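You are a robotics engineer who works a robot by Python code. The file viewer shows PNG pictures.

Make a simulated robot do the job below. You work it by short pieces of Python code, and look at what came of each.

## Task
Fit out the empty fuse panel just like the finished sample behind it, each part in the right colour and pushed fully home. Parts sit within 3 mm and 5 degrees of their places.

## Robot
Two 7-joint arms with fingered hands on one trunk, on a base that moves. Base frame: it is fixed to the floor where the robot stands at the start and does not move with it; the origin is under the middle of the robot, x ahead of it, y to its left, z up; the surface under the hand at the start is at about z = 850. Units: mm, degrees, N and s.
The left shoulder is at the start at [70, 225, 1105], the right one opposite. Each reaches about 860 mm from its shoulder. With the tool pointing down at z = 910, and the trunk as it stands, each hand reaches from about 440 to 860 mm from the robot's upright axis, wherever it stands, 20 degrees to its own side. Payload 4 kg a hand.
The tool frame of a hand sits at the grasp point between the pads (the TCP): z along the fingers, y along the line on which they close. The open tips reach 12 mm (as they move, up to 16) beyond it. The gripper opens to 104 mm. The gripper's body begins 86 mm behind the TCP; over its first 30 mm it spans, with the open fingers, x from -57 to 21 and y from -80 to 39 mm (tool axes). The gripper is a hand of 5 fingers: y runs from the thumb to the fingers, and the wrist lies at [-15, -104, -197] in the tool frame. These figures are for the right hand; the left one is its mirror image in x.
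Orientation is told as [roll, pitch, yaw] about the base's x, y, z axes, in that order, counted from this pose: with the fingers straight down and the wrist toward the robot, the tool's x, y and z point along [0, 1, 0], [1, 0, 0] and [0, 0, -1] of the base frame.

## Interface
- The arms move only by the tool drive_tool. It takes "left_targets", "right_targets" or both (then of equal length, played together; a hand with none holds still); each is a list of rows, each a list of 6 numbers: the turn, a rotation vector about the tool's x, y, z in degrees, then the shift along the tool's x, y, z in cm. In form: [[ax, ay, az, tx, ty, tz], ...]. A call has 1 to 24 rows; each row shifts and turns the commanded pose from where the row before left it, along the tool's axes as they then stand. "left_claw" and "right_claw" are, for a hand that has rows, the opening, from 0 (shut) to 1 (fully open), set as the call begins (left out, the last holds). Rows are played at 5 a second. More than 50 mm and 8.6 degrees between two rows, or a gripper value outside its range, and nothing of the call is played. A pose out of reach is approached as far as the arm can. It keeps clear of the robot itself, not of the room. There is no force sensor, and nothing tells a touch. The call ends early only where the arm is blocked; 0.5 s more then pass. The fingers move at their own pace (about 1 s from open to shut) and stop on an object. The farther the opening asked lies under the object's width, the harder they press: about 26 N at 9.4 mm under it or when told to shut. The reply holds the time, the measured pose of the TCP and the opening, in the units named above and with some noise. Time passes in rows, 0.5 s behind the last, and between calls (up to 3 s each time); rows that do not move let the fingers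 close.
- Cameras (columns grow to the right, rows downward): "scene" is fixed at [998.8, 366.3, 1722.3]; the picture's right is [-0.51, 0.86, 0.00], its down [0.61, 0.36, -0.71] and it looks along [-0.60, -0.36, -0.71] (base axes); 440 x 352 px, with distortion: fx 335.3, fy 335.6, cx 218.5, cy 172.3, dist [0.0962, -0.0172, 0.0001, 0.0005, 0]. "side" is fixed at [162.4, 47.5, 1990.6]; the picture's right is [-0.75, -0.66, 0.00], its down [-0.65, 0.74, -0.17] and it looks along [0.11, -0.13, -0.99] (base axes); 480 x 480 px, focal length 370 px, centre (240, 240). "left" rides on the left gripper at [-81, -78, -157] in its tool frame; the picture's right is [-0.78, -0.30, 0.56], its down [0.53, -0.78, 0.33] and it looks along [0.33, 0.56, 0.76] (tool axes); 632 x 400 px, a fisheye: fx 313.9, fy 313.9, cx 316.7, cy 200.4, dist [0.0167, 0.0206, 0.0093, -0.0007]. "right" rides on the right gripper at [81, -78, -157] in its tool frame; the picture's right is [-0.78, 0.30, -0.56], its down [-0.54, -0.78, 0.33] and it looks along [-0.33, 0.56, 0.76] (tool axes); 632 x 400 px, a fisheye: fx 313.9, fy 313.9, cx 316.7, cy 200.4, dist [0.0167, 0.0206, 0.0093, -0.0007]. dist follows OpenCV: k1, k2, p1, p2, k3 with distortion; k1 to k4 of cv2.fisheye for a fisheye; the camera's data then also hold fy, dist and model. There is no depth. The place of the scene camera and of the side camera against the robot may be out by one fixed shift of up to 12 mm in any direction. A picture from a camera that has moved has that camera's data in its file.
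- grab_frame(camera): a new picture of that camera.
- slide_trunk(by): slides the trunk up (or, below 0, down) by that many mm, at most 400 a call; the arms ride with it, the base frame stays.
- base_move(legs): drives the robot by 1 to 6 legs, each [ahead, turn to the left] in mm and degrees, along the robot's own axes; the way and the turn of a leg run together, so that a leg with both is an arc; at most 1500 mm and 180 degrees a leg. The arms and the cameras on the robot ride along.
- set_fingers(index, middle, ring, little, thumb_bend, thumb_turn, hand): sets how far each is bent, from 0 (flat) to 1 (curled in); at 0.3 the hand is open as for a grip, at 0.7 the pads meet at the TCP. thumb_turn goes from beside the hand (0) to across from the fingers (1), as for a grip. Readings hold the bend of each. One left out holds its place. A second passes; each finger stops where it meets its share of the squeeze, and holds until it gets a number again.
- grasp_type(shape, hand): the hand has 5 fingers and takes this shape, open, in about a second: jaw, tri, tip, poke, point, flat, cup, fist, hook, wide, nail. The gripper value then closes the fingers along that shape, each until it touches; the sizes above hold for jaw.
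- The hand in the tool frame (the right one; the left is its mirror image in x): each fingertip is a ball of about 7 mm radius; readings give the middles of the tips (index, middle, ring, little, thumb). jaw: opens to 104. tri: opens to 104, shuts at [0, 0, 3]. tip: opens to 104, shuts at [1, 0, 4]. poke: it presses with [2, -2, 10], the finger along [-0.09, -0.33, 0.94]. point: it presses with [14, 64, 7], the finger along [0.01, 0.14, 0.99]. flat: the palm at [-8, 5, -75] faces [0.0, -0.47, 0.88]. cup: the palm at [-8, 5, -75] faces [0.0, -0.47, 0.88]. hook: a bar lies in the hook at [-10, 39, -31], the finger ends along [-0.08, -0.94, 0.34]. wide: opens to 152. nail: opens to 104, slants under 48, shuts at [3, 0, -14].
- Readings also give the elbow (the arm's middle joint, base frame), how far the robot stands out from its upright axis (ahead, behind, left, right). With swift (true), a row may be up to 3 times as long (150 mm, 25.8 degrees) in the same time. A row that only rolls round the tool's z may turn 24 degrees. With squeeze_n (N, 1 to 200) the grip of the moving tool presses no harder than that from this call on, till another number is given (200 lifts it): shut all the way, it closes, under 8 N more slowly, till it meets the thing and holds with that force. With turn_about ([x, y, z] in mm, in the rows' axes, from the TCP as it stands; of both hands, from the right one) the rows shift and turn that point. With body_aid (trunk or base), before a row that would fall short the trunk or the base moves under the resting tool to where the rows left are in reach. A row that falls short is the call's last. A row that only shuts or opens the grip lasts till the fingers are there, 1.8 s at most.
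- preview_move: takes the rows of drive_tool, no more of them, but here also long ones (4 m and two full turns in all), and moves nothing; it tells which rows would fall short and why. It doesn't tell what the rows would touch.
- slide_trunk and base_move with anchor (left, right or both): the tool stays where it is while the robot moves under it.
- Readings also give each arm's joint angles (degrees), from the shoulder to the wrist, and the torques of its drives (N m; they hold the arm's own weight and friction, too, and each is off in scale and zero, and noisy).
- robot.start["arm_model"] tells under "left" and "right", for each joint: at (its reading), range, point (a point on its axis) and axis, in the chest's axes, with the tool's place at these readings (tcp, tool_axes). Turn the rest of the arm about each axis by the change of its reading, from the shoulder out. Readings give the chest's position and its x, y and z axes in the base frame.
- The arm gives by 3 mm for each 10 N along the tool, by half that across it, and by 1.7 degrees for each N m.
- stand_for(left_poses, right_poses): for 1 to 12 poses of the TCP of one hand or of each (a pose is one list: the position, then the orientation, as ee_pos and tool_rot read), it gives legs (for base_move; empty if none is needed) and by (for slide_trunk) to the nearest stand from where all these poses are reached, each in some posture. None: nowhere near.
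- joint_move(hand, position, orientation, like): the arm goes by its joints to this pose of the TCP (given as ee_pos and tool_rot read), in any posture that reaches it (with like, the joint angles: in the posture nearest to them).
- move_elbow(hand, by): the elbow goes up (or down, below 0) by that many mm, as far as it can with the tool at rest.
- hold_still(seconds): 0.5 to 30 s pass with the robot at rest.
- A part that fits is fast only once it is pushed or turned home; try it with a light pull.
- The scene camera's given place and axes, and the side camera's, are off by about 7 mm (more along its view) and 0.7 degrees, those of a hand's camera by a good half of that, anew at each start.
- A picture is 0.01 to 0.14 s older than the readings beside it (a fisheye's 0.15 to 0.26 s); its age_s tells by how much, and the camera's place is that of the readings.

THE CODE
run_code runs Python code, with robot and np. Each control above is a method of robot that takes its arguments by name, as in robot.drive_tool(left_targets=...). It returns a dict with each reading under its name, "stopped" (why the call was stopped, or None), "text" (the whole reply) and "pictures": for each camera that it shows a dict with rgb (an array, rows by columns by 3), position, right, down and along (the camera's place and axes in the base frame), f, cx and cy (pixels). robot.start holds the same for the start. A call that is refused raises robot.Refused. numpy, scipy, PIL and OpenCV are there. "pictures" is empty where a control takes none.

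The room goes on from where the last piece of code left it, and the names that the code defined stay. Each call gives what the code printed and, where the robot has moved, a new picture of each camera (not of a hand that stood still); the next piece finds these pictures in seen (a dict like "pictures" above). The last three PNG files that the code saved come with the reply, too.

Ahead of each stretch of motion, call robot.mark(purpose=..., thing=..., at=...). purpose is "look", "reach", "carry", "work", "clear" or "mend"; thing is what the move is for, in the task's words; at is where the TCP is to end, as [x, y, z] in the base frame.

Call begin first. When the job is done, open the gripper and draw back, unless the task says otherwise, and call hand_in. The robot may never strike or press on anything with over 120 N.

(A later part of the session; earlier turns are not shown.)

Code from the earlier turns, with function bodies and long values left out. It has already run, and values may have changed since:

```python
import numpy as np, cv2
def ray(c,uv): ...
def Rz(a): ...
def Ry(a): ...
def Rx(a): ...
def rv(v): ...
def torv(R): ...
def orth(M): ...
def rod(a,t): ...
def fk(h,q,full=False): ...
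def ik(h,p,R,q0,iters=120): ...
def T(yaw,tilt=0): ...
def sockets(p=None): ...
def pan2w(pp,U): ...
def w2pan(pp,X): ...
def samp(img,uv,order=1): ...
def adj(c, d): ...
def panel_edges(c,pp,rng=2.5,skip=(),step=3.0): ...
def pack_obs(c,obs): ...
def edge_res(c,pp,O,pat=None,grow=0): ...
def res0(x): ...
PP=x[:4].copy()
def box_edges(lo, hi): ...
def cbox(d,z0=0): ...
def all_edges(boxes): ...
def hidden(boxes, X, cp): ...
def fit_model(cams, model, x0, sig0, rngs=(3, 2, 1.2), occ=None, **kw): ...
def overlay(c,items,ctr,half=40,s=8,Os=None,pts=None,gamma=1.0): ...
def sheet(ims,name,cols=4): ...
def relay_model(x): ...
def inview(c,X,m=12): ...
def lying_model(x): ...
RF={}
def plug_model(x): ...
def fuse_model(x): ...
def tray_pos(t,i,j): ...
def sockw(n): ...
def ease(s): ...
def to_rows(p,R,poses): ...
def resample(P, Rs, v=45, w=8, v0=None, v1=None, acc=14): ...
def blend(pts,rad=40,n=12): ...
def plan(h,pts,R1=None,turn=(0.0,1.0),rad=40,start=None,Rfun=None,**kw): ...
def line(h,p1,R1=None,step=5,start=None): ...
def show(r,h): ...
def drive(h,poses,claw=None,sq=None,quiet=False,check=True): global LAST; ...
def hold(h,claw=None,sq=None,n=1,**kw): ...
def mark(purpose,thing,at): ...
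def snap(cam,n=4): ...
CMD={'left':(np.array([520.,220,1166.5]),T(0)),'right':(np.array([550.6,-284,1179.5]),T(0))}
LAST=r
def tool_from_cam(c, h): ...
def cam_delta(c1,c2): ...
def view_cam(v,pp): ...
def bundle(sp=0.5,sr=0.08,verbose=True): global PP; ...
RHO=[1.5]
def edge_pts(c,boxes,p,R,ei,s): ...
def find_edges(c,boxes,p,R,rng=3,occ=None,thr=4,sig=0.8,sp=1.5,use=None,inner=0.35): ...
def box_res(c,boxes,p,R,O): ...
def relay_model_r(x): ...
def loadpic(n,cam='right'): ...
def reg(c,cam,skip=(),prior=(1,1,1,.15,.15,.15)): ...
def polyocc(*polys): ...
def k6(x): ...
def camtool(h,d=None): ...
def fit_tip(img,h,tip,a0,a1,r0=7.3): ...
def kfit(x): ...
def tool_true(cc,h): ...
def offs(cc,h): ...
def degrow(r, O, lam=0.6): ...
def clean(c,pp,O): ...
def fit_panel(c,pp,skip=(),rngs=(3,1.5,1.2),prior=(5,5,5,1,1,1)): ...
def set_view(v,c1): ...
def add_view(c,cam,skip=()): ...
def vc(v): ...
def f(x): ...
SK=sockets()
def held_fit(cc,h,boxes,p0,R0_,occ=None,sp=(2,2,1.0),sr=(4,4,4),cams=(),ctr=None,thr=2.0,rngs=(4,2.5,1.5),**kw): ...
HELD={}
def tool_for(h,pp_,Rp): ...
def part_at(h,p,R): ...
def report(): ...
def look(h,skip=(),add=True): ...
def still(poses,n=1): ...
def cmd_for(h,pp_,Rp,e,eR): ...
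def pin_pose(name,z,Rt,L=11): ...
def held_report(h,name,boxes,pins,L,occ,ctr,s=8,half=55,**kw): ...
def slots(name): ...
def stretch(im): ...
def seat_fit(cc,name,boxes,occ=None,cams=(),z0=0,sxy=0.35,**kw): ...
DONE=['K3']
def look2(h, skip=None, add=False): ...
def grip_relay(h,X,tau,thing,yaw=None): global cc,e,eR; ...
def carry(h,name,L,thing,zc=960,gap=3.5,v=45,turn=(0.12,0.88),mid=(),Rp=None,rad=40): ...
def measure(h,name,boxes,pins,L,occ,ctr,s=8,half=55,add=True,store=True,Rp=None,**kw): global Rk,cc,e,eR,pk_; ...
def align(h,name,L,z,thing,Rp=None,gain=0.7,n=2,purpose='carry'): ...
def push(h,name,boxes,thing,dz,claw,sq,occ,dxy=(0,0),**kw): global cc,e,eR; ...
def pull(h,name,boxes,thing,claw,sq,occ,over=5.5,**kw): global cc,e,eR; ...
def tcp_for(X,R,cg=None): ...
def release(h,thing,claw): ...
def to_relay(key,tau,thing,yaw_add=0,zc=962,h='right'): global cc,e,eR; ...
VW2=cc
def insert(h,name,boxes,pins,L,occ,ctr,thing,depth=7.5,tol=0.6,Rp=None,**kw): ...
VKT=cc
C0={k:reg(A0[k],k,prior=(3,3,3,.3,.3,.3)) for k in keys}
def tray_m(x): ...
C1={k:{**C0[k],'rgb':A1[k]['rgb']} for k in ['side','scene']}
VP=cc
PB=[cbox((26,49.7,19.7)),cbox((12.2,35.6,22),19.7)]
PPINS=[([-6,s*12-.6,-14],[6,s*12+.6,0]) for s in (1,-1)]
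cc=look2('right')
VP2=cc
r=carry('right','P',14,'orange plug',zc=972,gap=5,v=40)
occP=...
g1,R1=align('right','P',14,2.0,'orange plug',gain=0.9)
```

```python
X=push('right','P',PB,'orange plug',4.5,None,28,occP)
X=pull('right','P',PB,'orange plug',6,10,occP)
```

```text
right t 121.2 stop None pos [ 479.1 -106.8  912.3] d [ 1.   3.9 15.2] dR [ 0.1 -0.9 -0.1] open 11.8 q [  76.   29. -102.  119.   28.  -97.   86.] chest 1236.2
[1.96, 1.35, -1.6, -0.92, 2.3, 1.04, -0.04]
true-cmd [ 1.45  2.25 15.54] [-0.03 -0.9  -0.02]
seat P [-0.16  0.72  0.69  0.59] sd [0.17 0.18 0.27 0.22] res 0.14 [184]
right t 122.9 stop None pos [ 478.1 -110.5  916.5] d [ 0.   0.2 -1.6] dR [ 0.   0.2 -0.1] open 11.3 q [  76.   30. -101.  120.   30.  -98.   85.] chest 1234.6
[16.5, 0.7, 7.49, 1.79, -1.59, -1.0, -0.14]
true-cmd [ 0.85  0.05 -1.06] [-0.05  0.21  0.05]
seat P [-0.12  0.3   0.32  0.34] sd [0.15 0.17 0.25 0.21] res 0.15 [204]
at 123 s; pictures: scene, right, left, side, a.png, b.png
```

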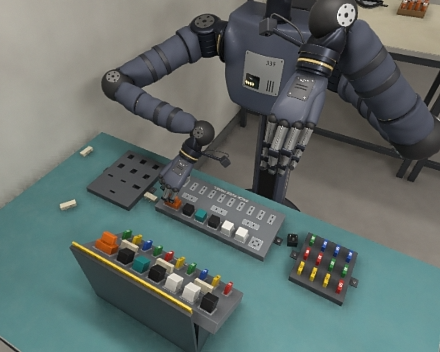

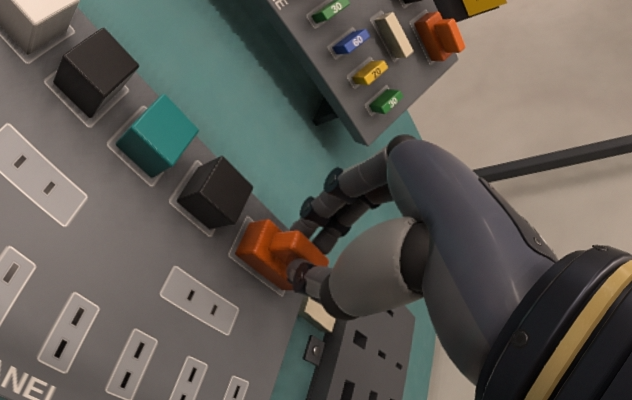

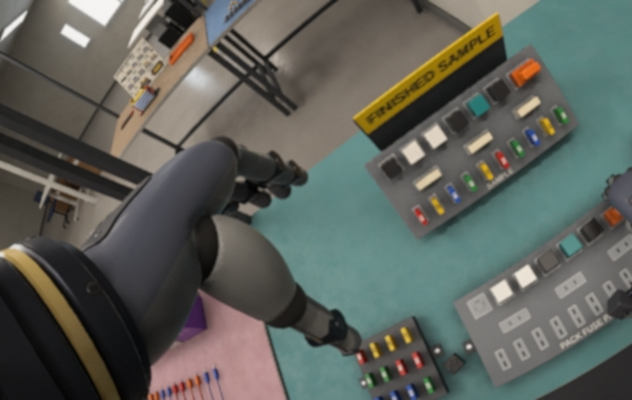

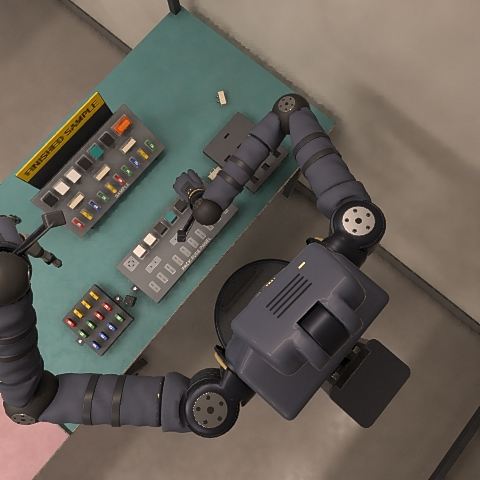

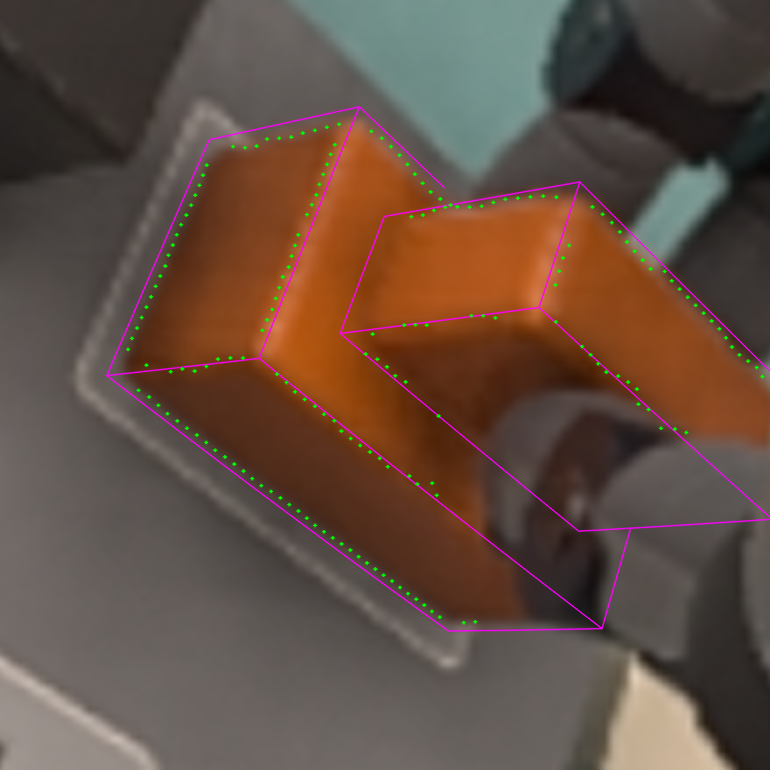

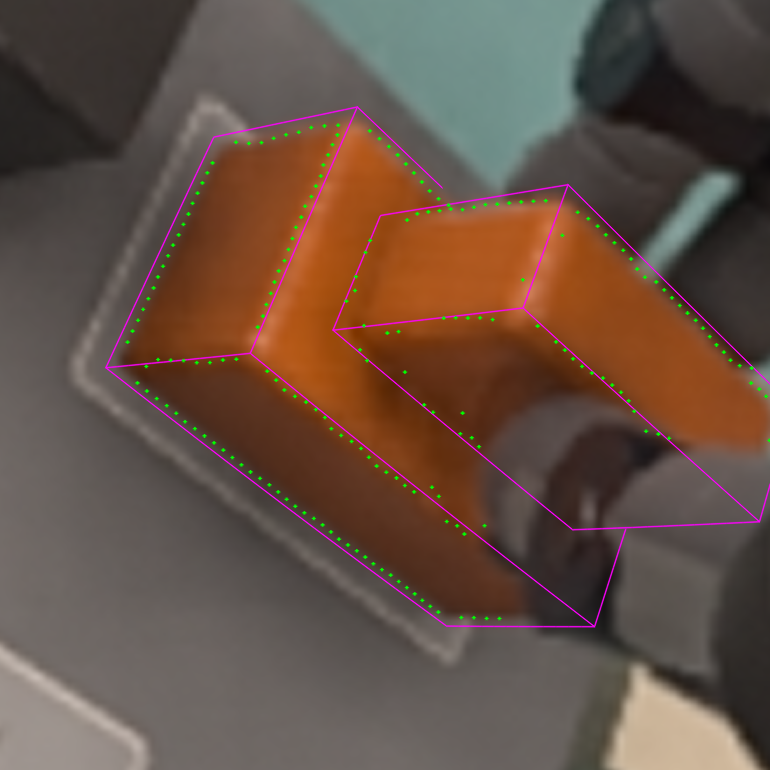

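```python
VPS=cc
def lying_r(x):
    RHO[0]=x[7]; return lying_model(x)
ims=[]; RP={}
for k,cams in [('R2',[VP,VP2,VW2,C0['right']]),('R1',[VPS,C0['right'],C0['side'],C0['scene']]),('R3',[VKT,VW2,C1['side'],C0['scene']])]:
    g=RF[k].copy(); g[:3]=[g[0]-4,g[1]-3.3,864.8]; g[4:]=[18,46,13]
    X,sd,Os,rr=fit_model(cams,lying_r,[*g,0.8],[4,4,2,5,1,1,1,.5],rngs=(5,3,2,1.2),occ=lambda c,X: occP(c,X) if c is VPS else np.zeros(len(X),bool)); RP[k]=X
    print(k,np.round(X,2),np.round(sd,2),round(rr,2))
    for c,O in list(zip(cams,Os))[:2]: ims.append(overlay(c,[lying_r(X)],X[:3],52,5,O))
sheet(ims,'a.png',3)
```

```text
R2 [ 636.77 -413.44  865.82   55.5    18.08   45.8    13.82    0.99] [0.06 0.05 0.17 0.14 0.08 0.19 0.35 0.33] 0.23
R1 [ 4.7998e+02 -2.0453e+02  8.6578e+02 -1.9600e+00  1.7760e+01  4.5760e+01
  1.2760e+01  8.0000e-01] [0.11 0.22 1.03 0.53 0.23 0.41 0.98 0.49] 0.07
R3 [ 4.1940e+02 -5.5492e+02  8.6658e+02  8.8810e+01  1.7750e+01  4.8900e+01
  1.2050e+01  4.6000e-01] [0.2  0.2  0.34 0.21 0.29 0.36 0.31 0.42] 0.08
at 123 s; pictures: a.png
```

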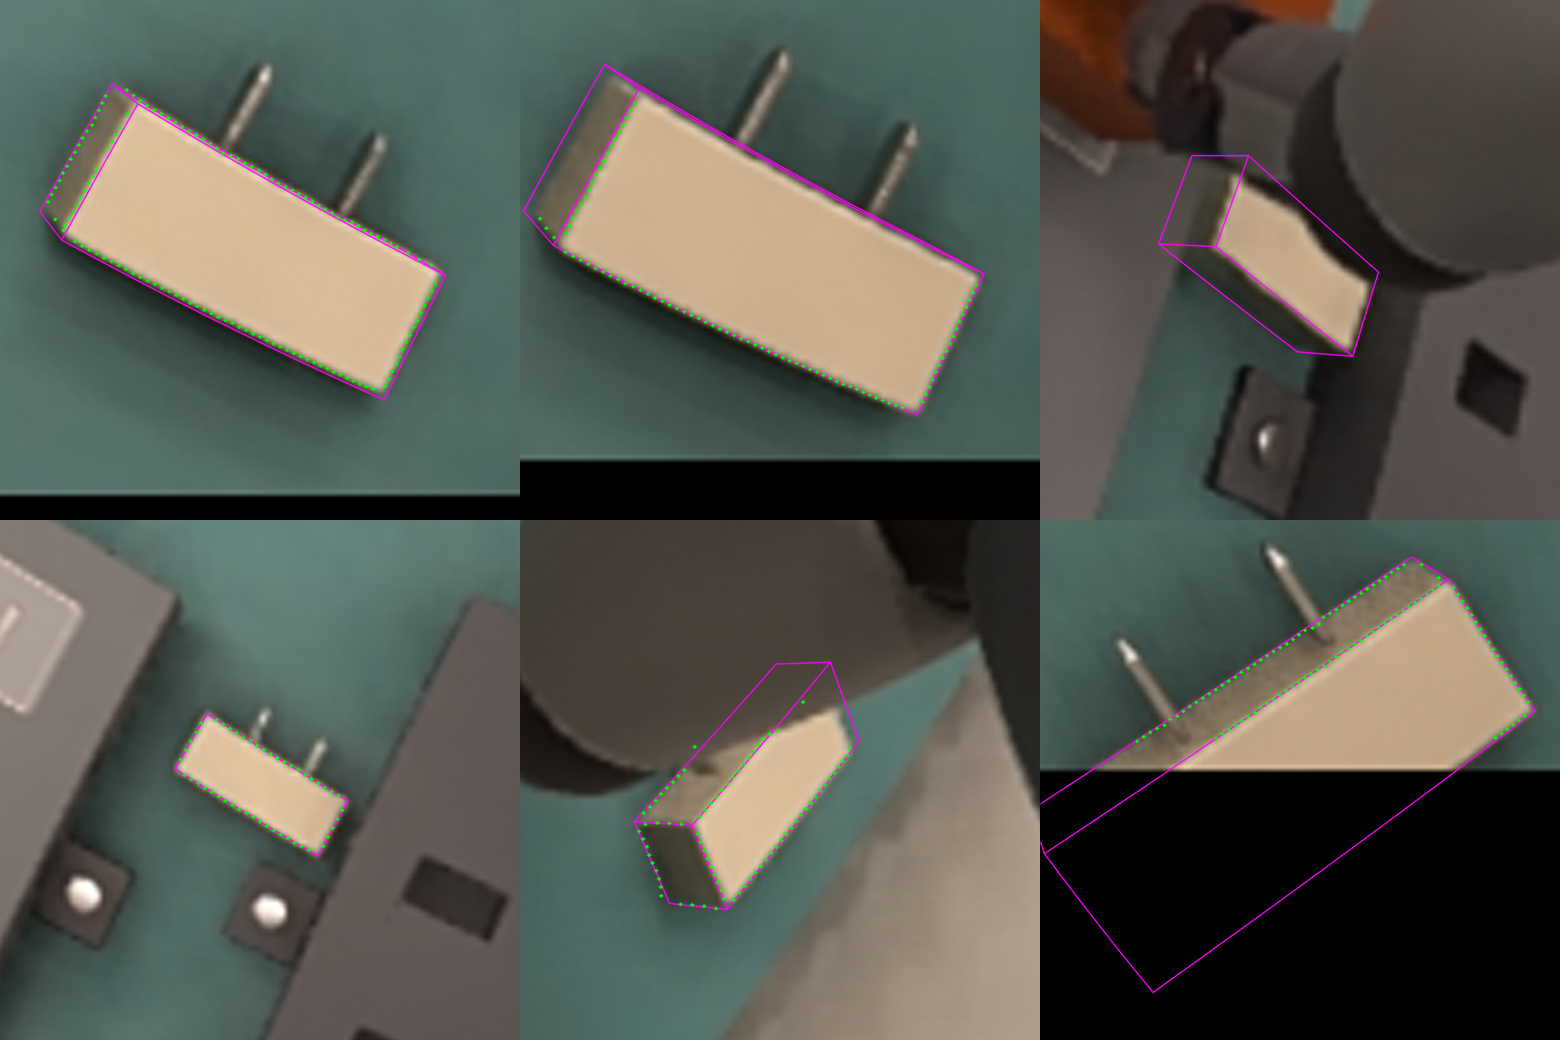

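```python
DONE.append('P'); release('right','orange plug',26)
RHO[0]=0.9
RB=[cbox((13,46,18))]; RPINS=[([-2.3,s*9-.6,-11],[2.3,s*9+.6,0]) for s in (1,-1)]
def lying_pose(x,y,ztop,d):
    # part frame: origin mid underside, -z = pin direction, y = long axis, +x = up when lying
    dv=Rz(d)@[1,0,0]; R=np.array([[0,0,1.],np.cross(-dv,[0,0,1.]),-dv]).T
    return np.array([x,y,ztop-6.5])+9*dv,R
def rfit(x): return (RB,*lying_pose(*x))
x=RP['R2'][:4]; pp_,Rp=lying_pose(*x); print(np.linalg.det(Rp))
GPR=np.array([1.3,0,10.5])
Rg=T(x[3]-90,35); hv=tcp_for(pp_+Rp@GPR,Rg,np.array([0.7,-0.5,3.5]))+[0,0,45]; mark('reach','cream resistor',hv)
p=CMD['right'][0]
drive('right',plan('right',[[p[0],p[1],970],[hv[0]-10,hv[1]+20,955],hv],Rg,turn=(0.15,0.92),rad=45,v=45,v1=6))
r=robot.grasp_type(shape='tip',hand='right'); LAST=r; print(r['right_fingertips'],r['right_bend'],r['right_opening'])
cc=look2('right'); e,eR=offs(cc,'right')
X,sd,Os,rr=fit_model([cc],rfit,x,[3,3,.5,5],rngs=(5,3,2,1.2)); print(np.round(X,1),np.round(sd,1),round(rr,2),len(Os[0]))
sheet([overlay(cc,[(RB+RPINS,*lying_pose(*X))],X[:3],70,6,Os[0])],'a.png')
```

```text
1.0000000000000002
right t 127.6 stop None pos [ 635.7 -416.5  909.8] d [0.8 0.6 1.7] dR [ 0.  -0.1 -0.1] open 26.8 q [ 67.  69. -90.  85.  54. -22.  87.] chest 1232.9
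[[1.8, 57.9, 3.0], [-8.9, -4.1, -44.4], [-25.3, -6.5, -55.7], [-36.4, -7.5, -61.8], [0.8, -59.4, 1.7]] [0.3, 0.91, 0.95, 0.96, 0.33, 0.98] 99.3
true-cmd [0.65 0.26 1.51] [-0.12 -0.18 -0.21]
[ 637.2 -414.4  865.3   57.9] [0.2 0.1 0.5 0.3] 0.28 86
at 129 s; pictures: scene, right, side, a.png
```

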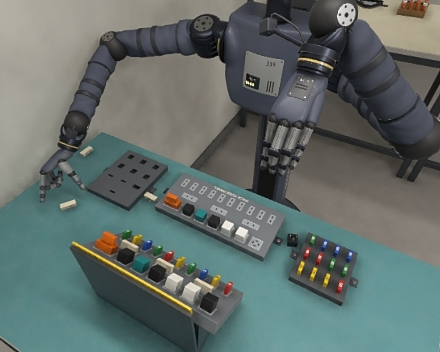

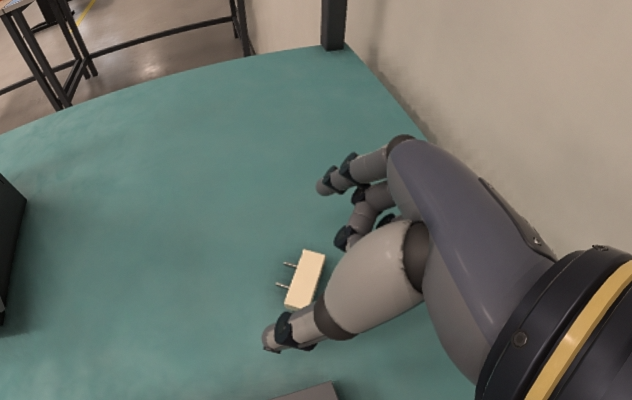

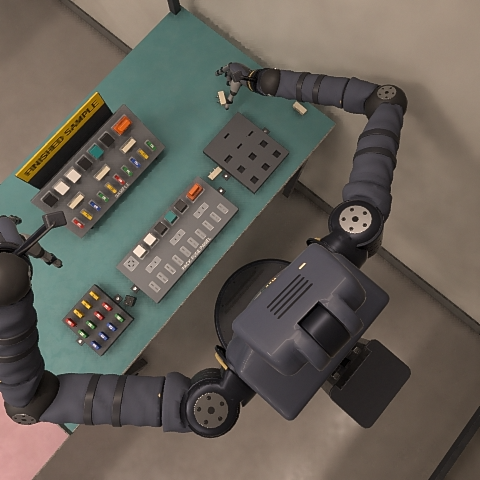

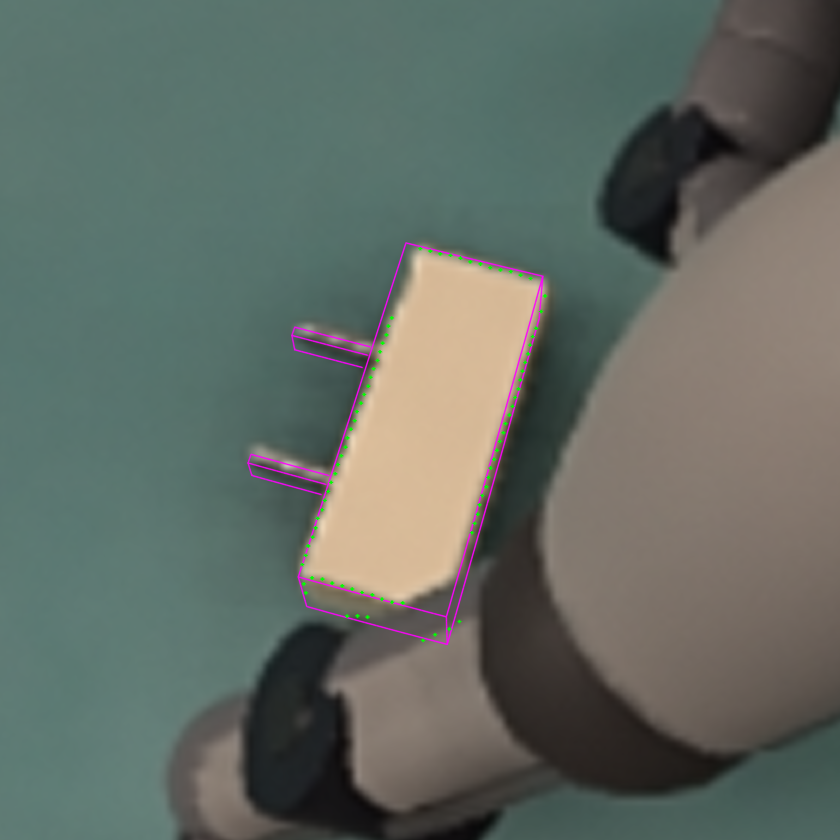

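```python
def flat_m(x):
    return [cbox((17.7,45.7,0.02),-0.02)],np.array(x[:3]),Rz(x[3])
def fit_lying(cams,x,occ=None,sz=.5,sxy=3):
    r0=RHO[0]; RHO[0]=0.005
    X,sd,Os,rr=fit_model(cams,flat_m,x,[sxy,sxy,sz,5],rngs=(5,3,2,1.2),occ=occ,thr=8); RHO[0]=r0
    print('lying',np.round(X,2),np.round(sd,2),round(rr,2),[len(o) for o in Os]); return X,Os
cc=look2('right')
X,Os=fit_lying([cc],x)
sheet([overlay(cc,[(RB+RPINS,*lying_pose(*X))],X[:3],70,6,Os[0])],'a.png')
ct=camtool('right'); d=ray(ct,(341,238))
for xt in (-4,-9): print('knuckle',ct['position']+d*(xt-ct['position'][0])/d[0])
```

```text
lying [ 636.86 -414.81  865.25   55.77] [0.17 0.07 0.41 0.23] 0.1 [101]
knuckle [ -4.           5.99495469 -25.07330489]
knuckle [ -9.          11.18347446 -16.92850461]
at 129 s; pictures: a.png
```

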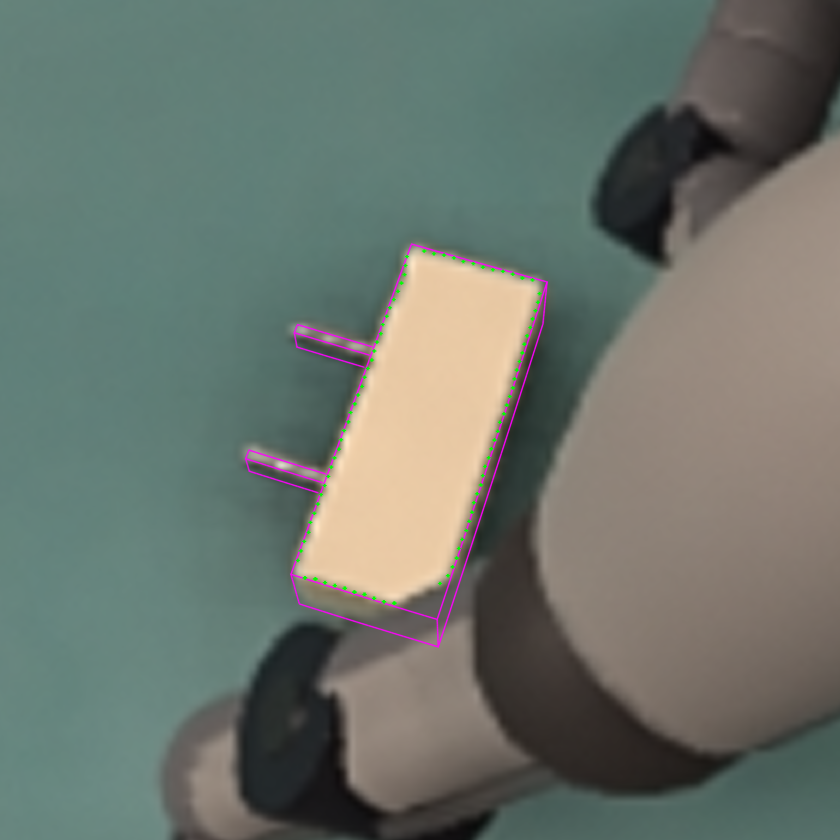

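```python
CT=np.array([1.0,-0.5,3.3])
pp_,Rp=lying_pose(*X); XR=X
Rg=T(X[3]-90,35); g=tcp_for(pp_+Rp@GPR,Rg,CT)-e; mark('reach','cream resistor',g)
r=drive('right',still(plan('right',[g+[0,0,20],g],eR.T@Rg,rad=8,v=12,v0=7,v1=3,acc=3),2),claw=58); print(r['right_fingertips'],r['right_joint torques'])
cc=look2('right'); e,eR=offs(cc,'right')
occR=polyocc([(268,310),(272,292),(285,286),(300,288),(318,290),(326,280),(335,255),(350,232),(420,200),(420,350),(280,350)])
X,Os=fit_lying([cc],X,occR,sz=.3); p,R=tool_true(cc,'right'); pp_,Rp=lying_pose(*X)
for t in (r['right_fingertips'][0],r['right_fingertips'][4]): print('tip in part',np.round(Rp.T@(p+R@np.array(t)-pp_),1))
sheet([overlay(cc,[(RB+RPINS,pp_,Rp)],X[:3],70,6,Os[0],pts=[p+R@np.array(t) for t in r['right_fingertips']])],'a.png')
```

```text
right t 130.3 stop None pos [ 635.6 -418.6  863.7] d [1.3 0.2 3. ] dR [-0.2 -0.4 -0.3] open 57.8 q [ 61.  65. -89.  79.  50. -17.  89.] chest 1232.9
[[-0.4, 35.9, 3.7], [-8.9, -4.3, -47.0], [-24.9, -7.7, -55.3], [-36.0, -8.0, -62.4], [-0.2, -37.2, 2.7]] [11.43, 5.54, 5.73, 0.46, 0.08, 0.44, -0.21]
true-cmd [1.54 0.78 3.33] [-0.16 -0.38 -0.18]
lying [ 637.47 -413.61  864.99   55.91] [0.13 0.05 0.24 0.16] 0.08 [165]
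tip in part [  2.4 -37.   11.9]
tip in part [ 3.1 36.1 12.2]
at 130 s; pictures: scene, right, side, a.png
```

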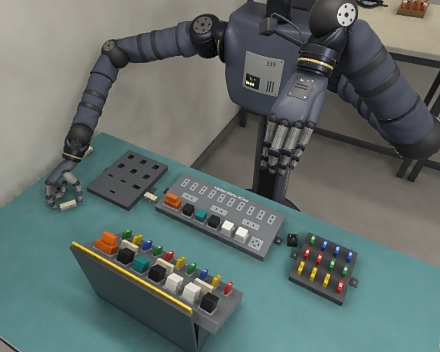

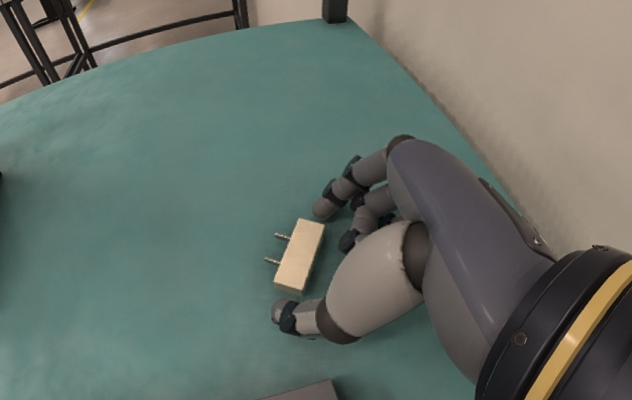

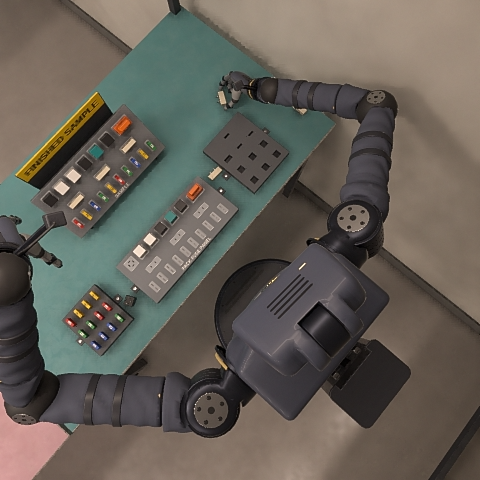

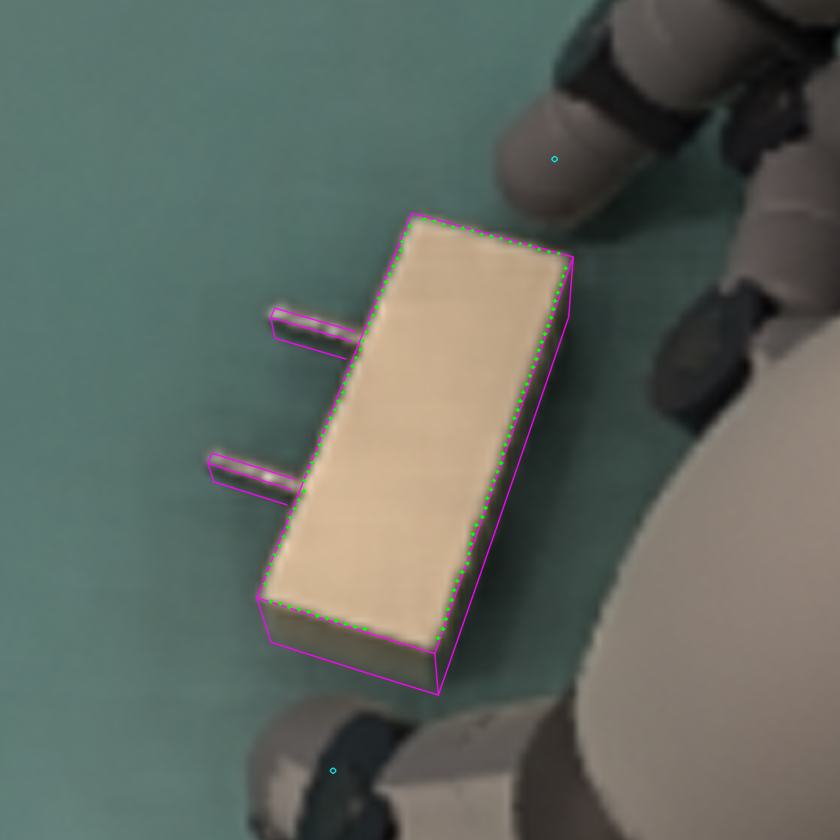

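```python
CT=np.array([0.2,-0.5,3.3])
Rg=T(X[3]-90,32); g=tcp_for(pp_+Rp@GPR,Rg,CT)-np.array([e[0],e[1],1.8]); mark('reach','cream resistor',g); print(g-CMD['right'][0])
r=drive('right',still([(g,rv([0.15,0.2,0.2])@Rg)],2)); print(r['right_fingertips'],r['right_joint torques'])
cc=look2('right'); e,eR=offs(cc,'right')
X,Os=fit_lying([cc],X,occR,sz=.3); p,R=tool_true(cc,'right'); pp_,Rp=lying_pose(*X)
for t in (r['right_fingertips'][0],r['right_fingertips'][4]): print('tip in part',np.round(Rp.T@(p+R@np.array(t)-pp_),1))
sheet([overlay(cc,[(RB+RPINS,pp_,Rp)],X[:3],70,6,Os[0],pts=[p+R@np.array(t) for t in r['right_fingertips']])],'a.png')
```

```text
[0.17996202 1.3387697  0.00672826]
right t 131.1 stop None pos [ 635.6 -416.9  861.8] d [1.2 0.6 1.1] dR [ 0.2 -0.2  0.2] open 58.4 q [ 63.  65. -90.  79.  51. -20.  86.] chest 1232.9
[[-0.4, 35.9, 3.7], [-8.9, -4.3, -47.0], [-24.9, -7.7, -55.3], [-36.0, -8.0, -62.4], [-0.2, -37.2, 2.7]] [11.37, 4.72, 5.73, -0.16, -0.1, 0.6, -0.13]
true-cmd [ 1.31 -0.51  1.1 ] [ 0.14 -0.23  0.19]
lying [ 636.83 -414.35  864.39   55.9 ] [0.12 0.06 0.25 0.17] 0.15 [127]
tip in part [  0.5 -37.   10.8]
tip in part [ 1.6 36.1 11.6]
at 131 s; pictures: scene, side, a.png
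```

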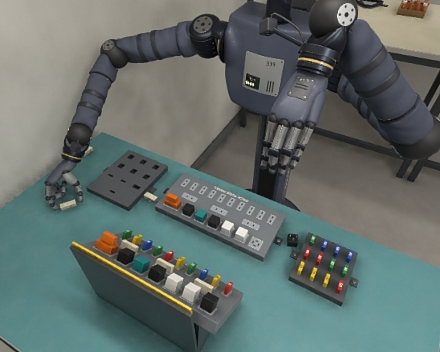

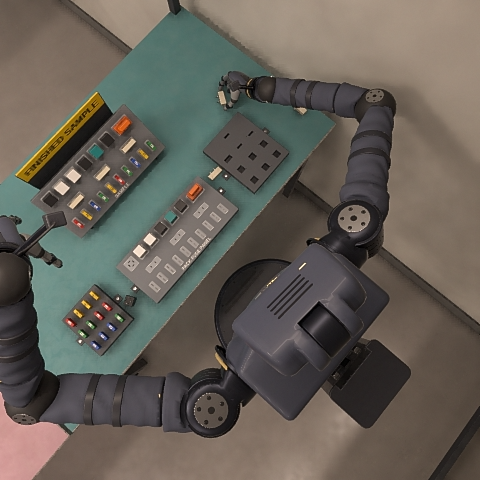

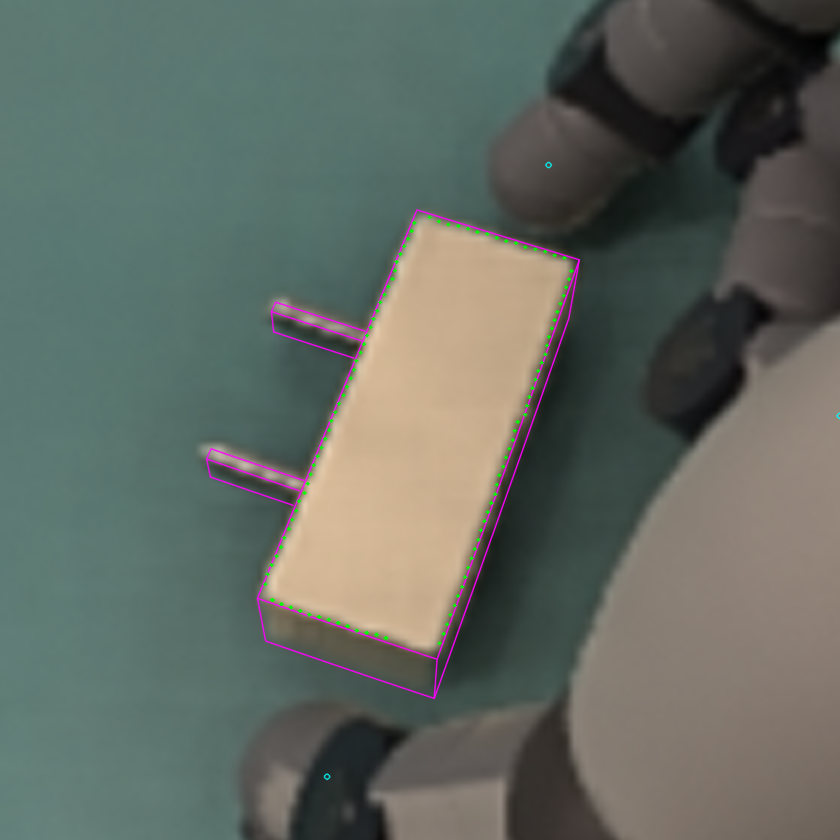

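```python
r=hold('right',claw=39,sq=8); print(r['right_fingertips'])
cc=look2('right'); e,eR=offs(cc,'right')
occR=polyocc([(268,305),(272,288),(285,281),(300,281),(316,284),(324,275),(335,250),(350,232),(420,200),(420,350),(280,350)])
X,Os=fit_lying([cc],[*X[:2],865.0,X[3]],occR,sz=.3); p,R=tool_true(cc,'right'); pp_,Rp=lying_pose(*X)
for t in (r['right_fingertips'][0],r['right_fingertips'][4]): print('tip in part',np.round(Rp.T@(p+R@np.array(t)-pp_),1))
HELD['right']=(R.T@(pp_-p),R.T@Rp); im0=overlay(cc,[(RB+RPINS,pp_,Rp)],X[:3],60,7,Os[0]); cg=cc
g=CMD['right'][0]+[0,0,12]; mark('carry','cream resistor',g)
r=drive('right',still(line('right',g,step=6),1)); print(r['right_fingertips'])
cc=look2('right'); pk_,Rk=part_at('right',*tool_true(cc,'right'))
sheet([im0,overlay(cc,[(RB+RPINS,pk_,Rk)],pk_+Rk@[6.5,0,9],60,7)],'a.png')
```

```text
right t 131.8 stop None pos [ 635.8 -416.8  862.2] d [1.4 0.7 1.5] dR [ 0.2 -0.3  0.2] open 44.7 q [ 63.  65. -90.  79.  51. -20.  86.] chest 1232.9
[[0.0, 29.3, 3.5], [-8.9, -4.3, -47.0], [-24.9, -7.7, -55.3], [-36.0, -8.0, -62.4], [-0.2, -30.8, 2.9]]
true-cmd [ 1.42 -0.49  1.38] [ 0.11 -0.31  0.18]
lying [ 636.23 -414.29  864.62   56.08] [0.16 0.08 0.27 0.18] 0.15 [102]
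tip in part [  0.9 -31.   10.3]
tip in part [ 1.4 29.1 11. ]
right t 132.9 stop None pos [ 635.8 -416.1  874.4] d [1.4 1.4 1.7] dR [ 0.1 -0.2  0.3] open 41.5 q [ 64.  66. -90.  81.  52. -21.  86.] chest 1232.9
[[-0.5, 27.0, 4.6], [-8.9, -2.8, -55.0], [-25.3, -6.8, -63.0], [-36.5, -5.9, -68.3], [-0.5, -29.4, 2.9]]
at 133 s; pictures: scene, right, side, a.png
```

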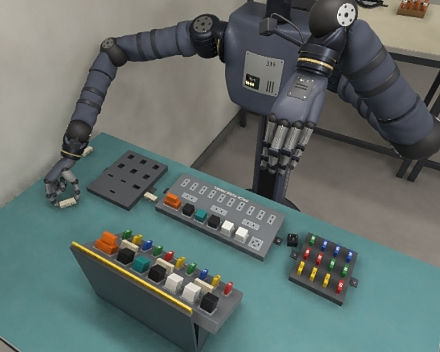

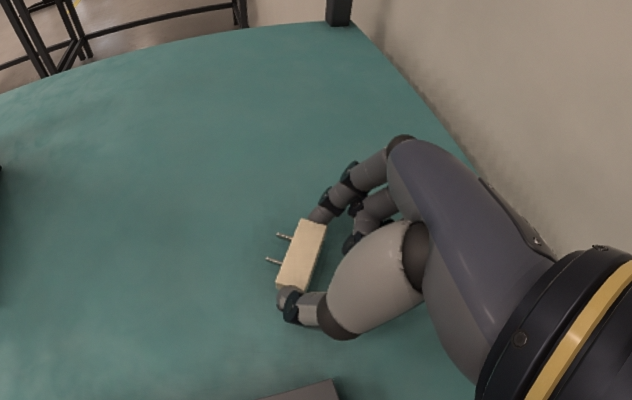

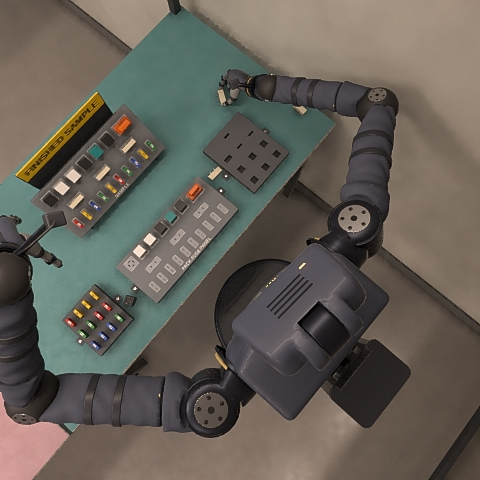

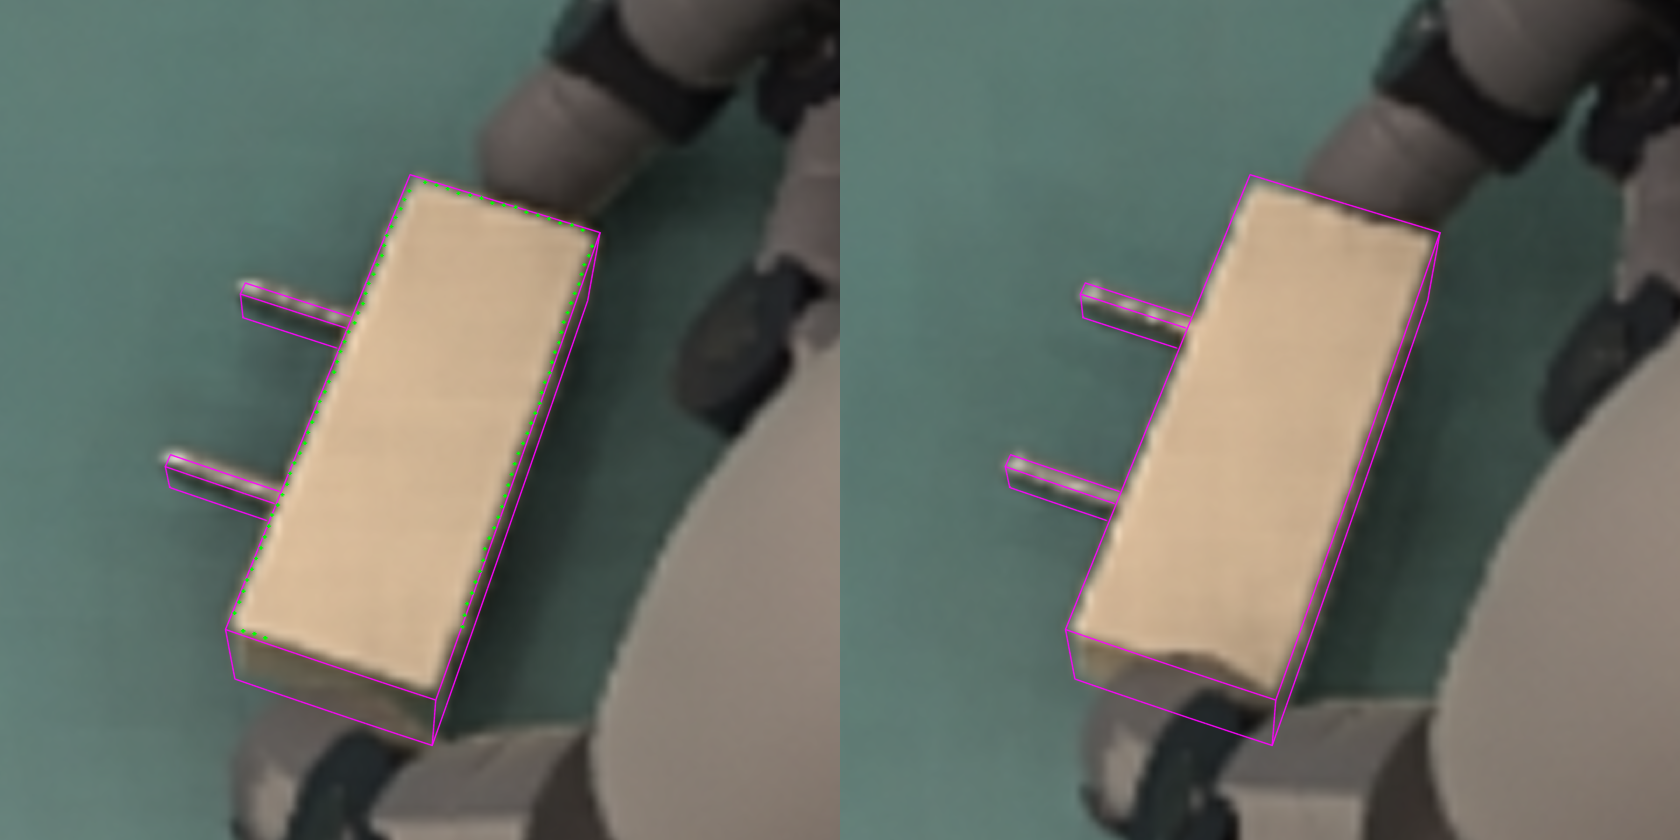

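```python
def yawtilt(R):
    y=R[:,1]; yaw=np.degrees(np.arctan2(y[1],y[0])); M=T(yaw).T@R; tau=np.degrees(np.arctan2(M[0,2],M[0,0])); return yaw,tau
def Rpath(Ra,Rb,fy=(0,1),ft=(0,1),wrap=0):
    ya,ta=yawtilt(Ra); yb,tb=yawtilt(Rb); yb+=wrap; Ea=torv(T(ya,ta).T@Ra); Eb=torv(T(yb,tb).T@Rb)
    def f(a):
        u=np.clip((a-fy[0])/(fy[1]-fy[0]),0,1); w=np.clip((a-ft[0])/(ft[1]-ft[0]),0,1)
        return T(ya+(yb-ya)*u,ta+(tb-ta)*w)@rv(Ea+(Eb-Ea)*a)
    return f
# the part is symmetric: turn its frame by 180 degrees if need be
RPR=Rz(PP[3]+180)
hv,Rh=tool_for('right',sockw('R2')+[0,0,11+7],RPR); print(hv,yawtilt(Rh))
p=CMD['right'][0]; mark('carry','cream resistor',hv)
ps=still(plan('right',[[p[0]-10,p[1]+10,945],[hv[0]+20,-260,955],[hv[0],hv[1],945],hv],Rh,turn=(0.08,0.88),Rfun=Rpath(CMD['right'][1],Rh),rad=(30,80,25),v=35,w=7,v1=4,acc=10),2)
print(len(ps)); r=drive('right',ps); print(r['right_fingertips'],r['right_elbow'])
```

```text
[424.93253215 -81.88916689 908.12193352] (np.float64(91.27981396732352), np.float64(-57.72383904349039))
30
right t 136.4 stop None pos [ 476.5 -279.8  955.5] d [-0.6  1.2  2.7] dR [-0.2  0.  -0.3] open 41.5 q [ 81.  75. -98. 128.  44. -51.  27.] chest 1234.9
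right t 139.8 stop None pos [425.1 -81.8 908.9] d [0.2 0.1 0.8] dR [0.1 0.1 0.2] open 40.4 q [  57.   55. -104.  134.  -22.  -42.   14.] chest 1234.7
[[-0.5, 27.0, 4.6], [-9.3, -3.3, -58.6], [-24.8, -4.3, -65.3], [-37.0, -4.9, -69.4], [0.8, -30.6, 2.7]] [240.1, -484.1, 1119.2]
at 140 s; pictures: scene, right, side
```

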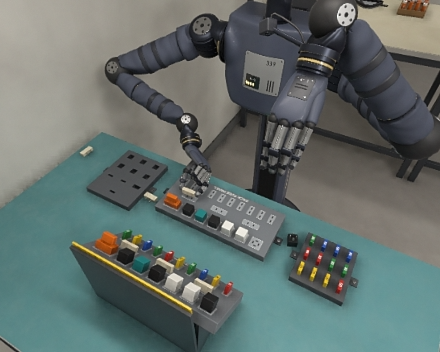

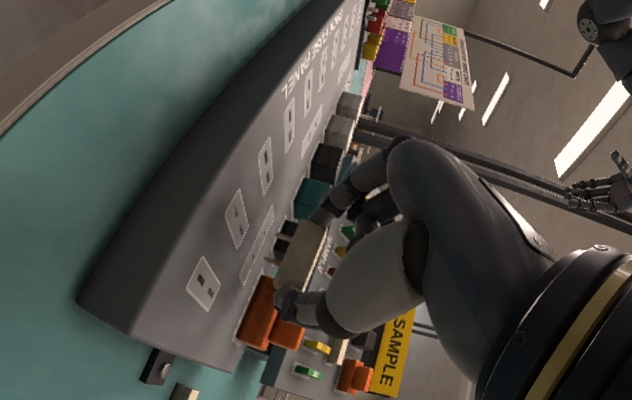

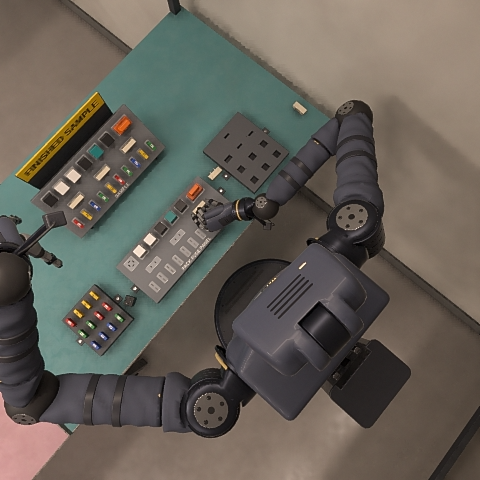

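```python
cc=look2('right',('R2',)); e,eR=offs(cc,'right'); print(cc.get('d'),cc.get('nobs'))
pk_,Rk=part_at('right',*tool_true(cc,'right'))
def fixed_view(k,skip=(),n=6):
    c=snap(k,n); return reg(c,k,tuple(DONE)+tuple(skip),prior=(2,2,2,.2,.2,.2))
cl=fixed_view('left',('R2',)); cs=fixed_view('scene',('R2',)); cd=fixed_view('side',('R2',)); print(cl.get('nobs'),cs.get('nobs'),cd.get('nobs'))
def sock_items(names): return [([([-SK[n][2],-SK[n][3],-.01],[SK[n][2],SK[n][3],0])]+slots(n),sockw(n),Rz(PP[3])) for n in names]
it=[(RB+RPINS,pk_,Rk)]
sheet([overlay(cc,it+sock_items(['R2','F9','F8','F7']),pk_+[0,0,-14],80,6,gamma=0.6),overlay(cc,[],pk_+[0,0,-14],80,6,gamma=0.6)],'a.png')
sheet([overlay(c,i,pk_,25,10,gamma=0.8) for i in (it,[]) for c in (cl,cs,cd)],'b.png',3)
```

```text
true-cmd [0.63 1.45 1.23] [-0.04  0.14  0.15]
[ 1.37065654 -0.93865366  1.06206597 -0.09216335 -0.08477624 -0.06143099] 232
459 492 459
at 140 s; pictures: a.png, b.png
```

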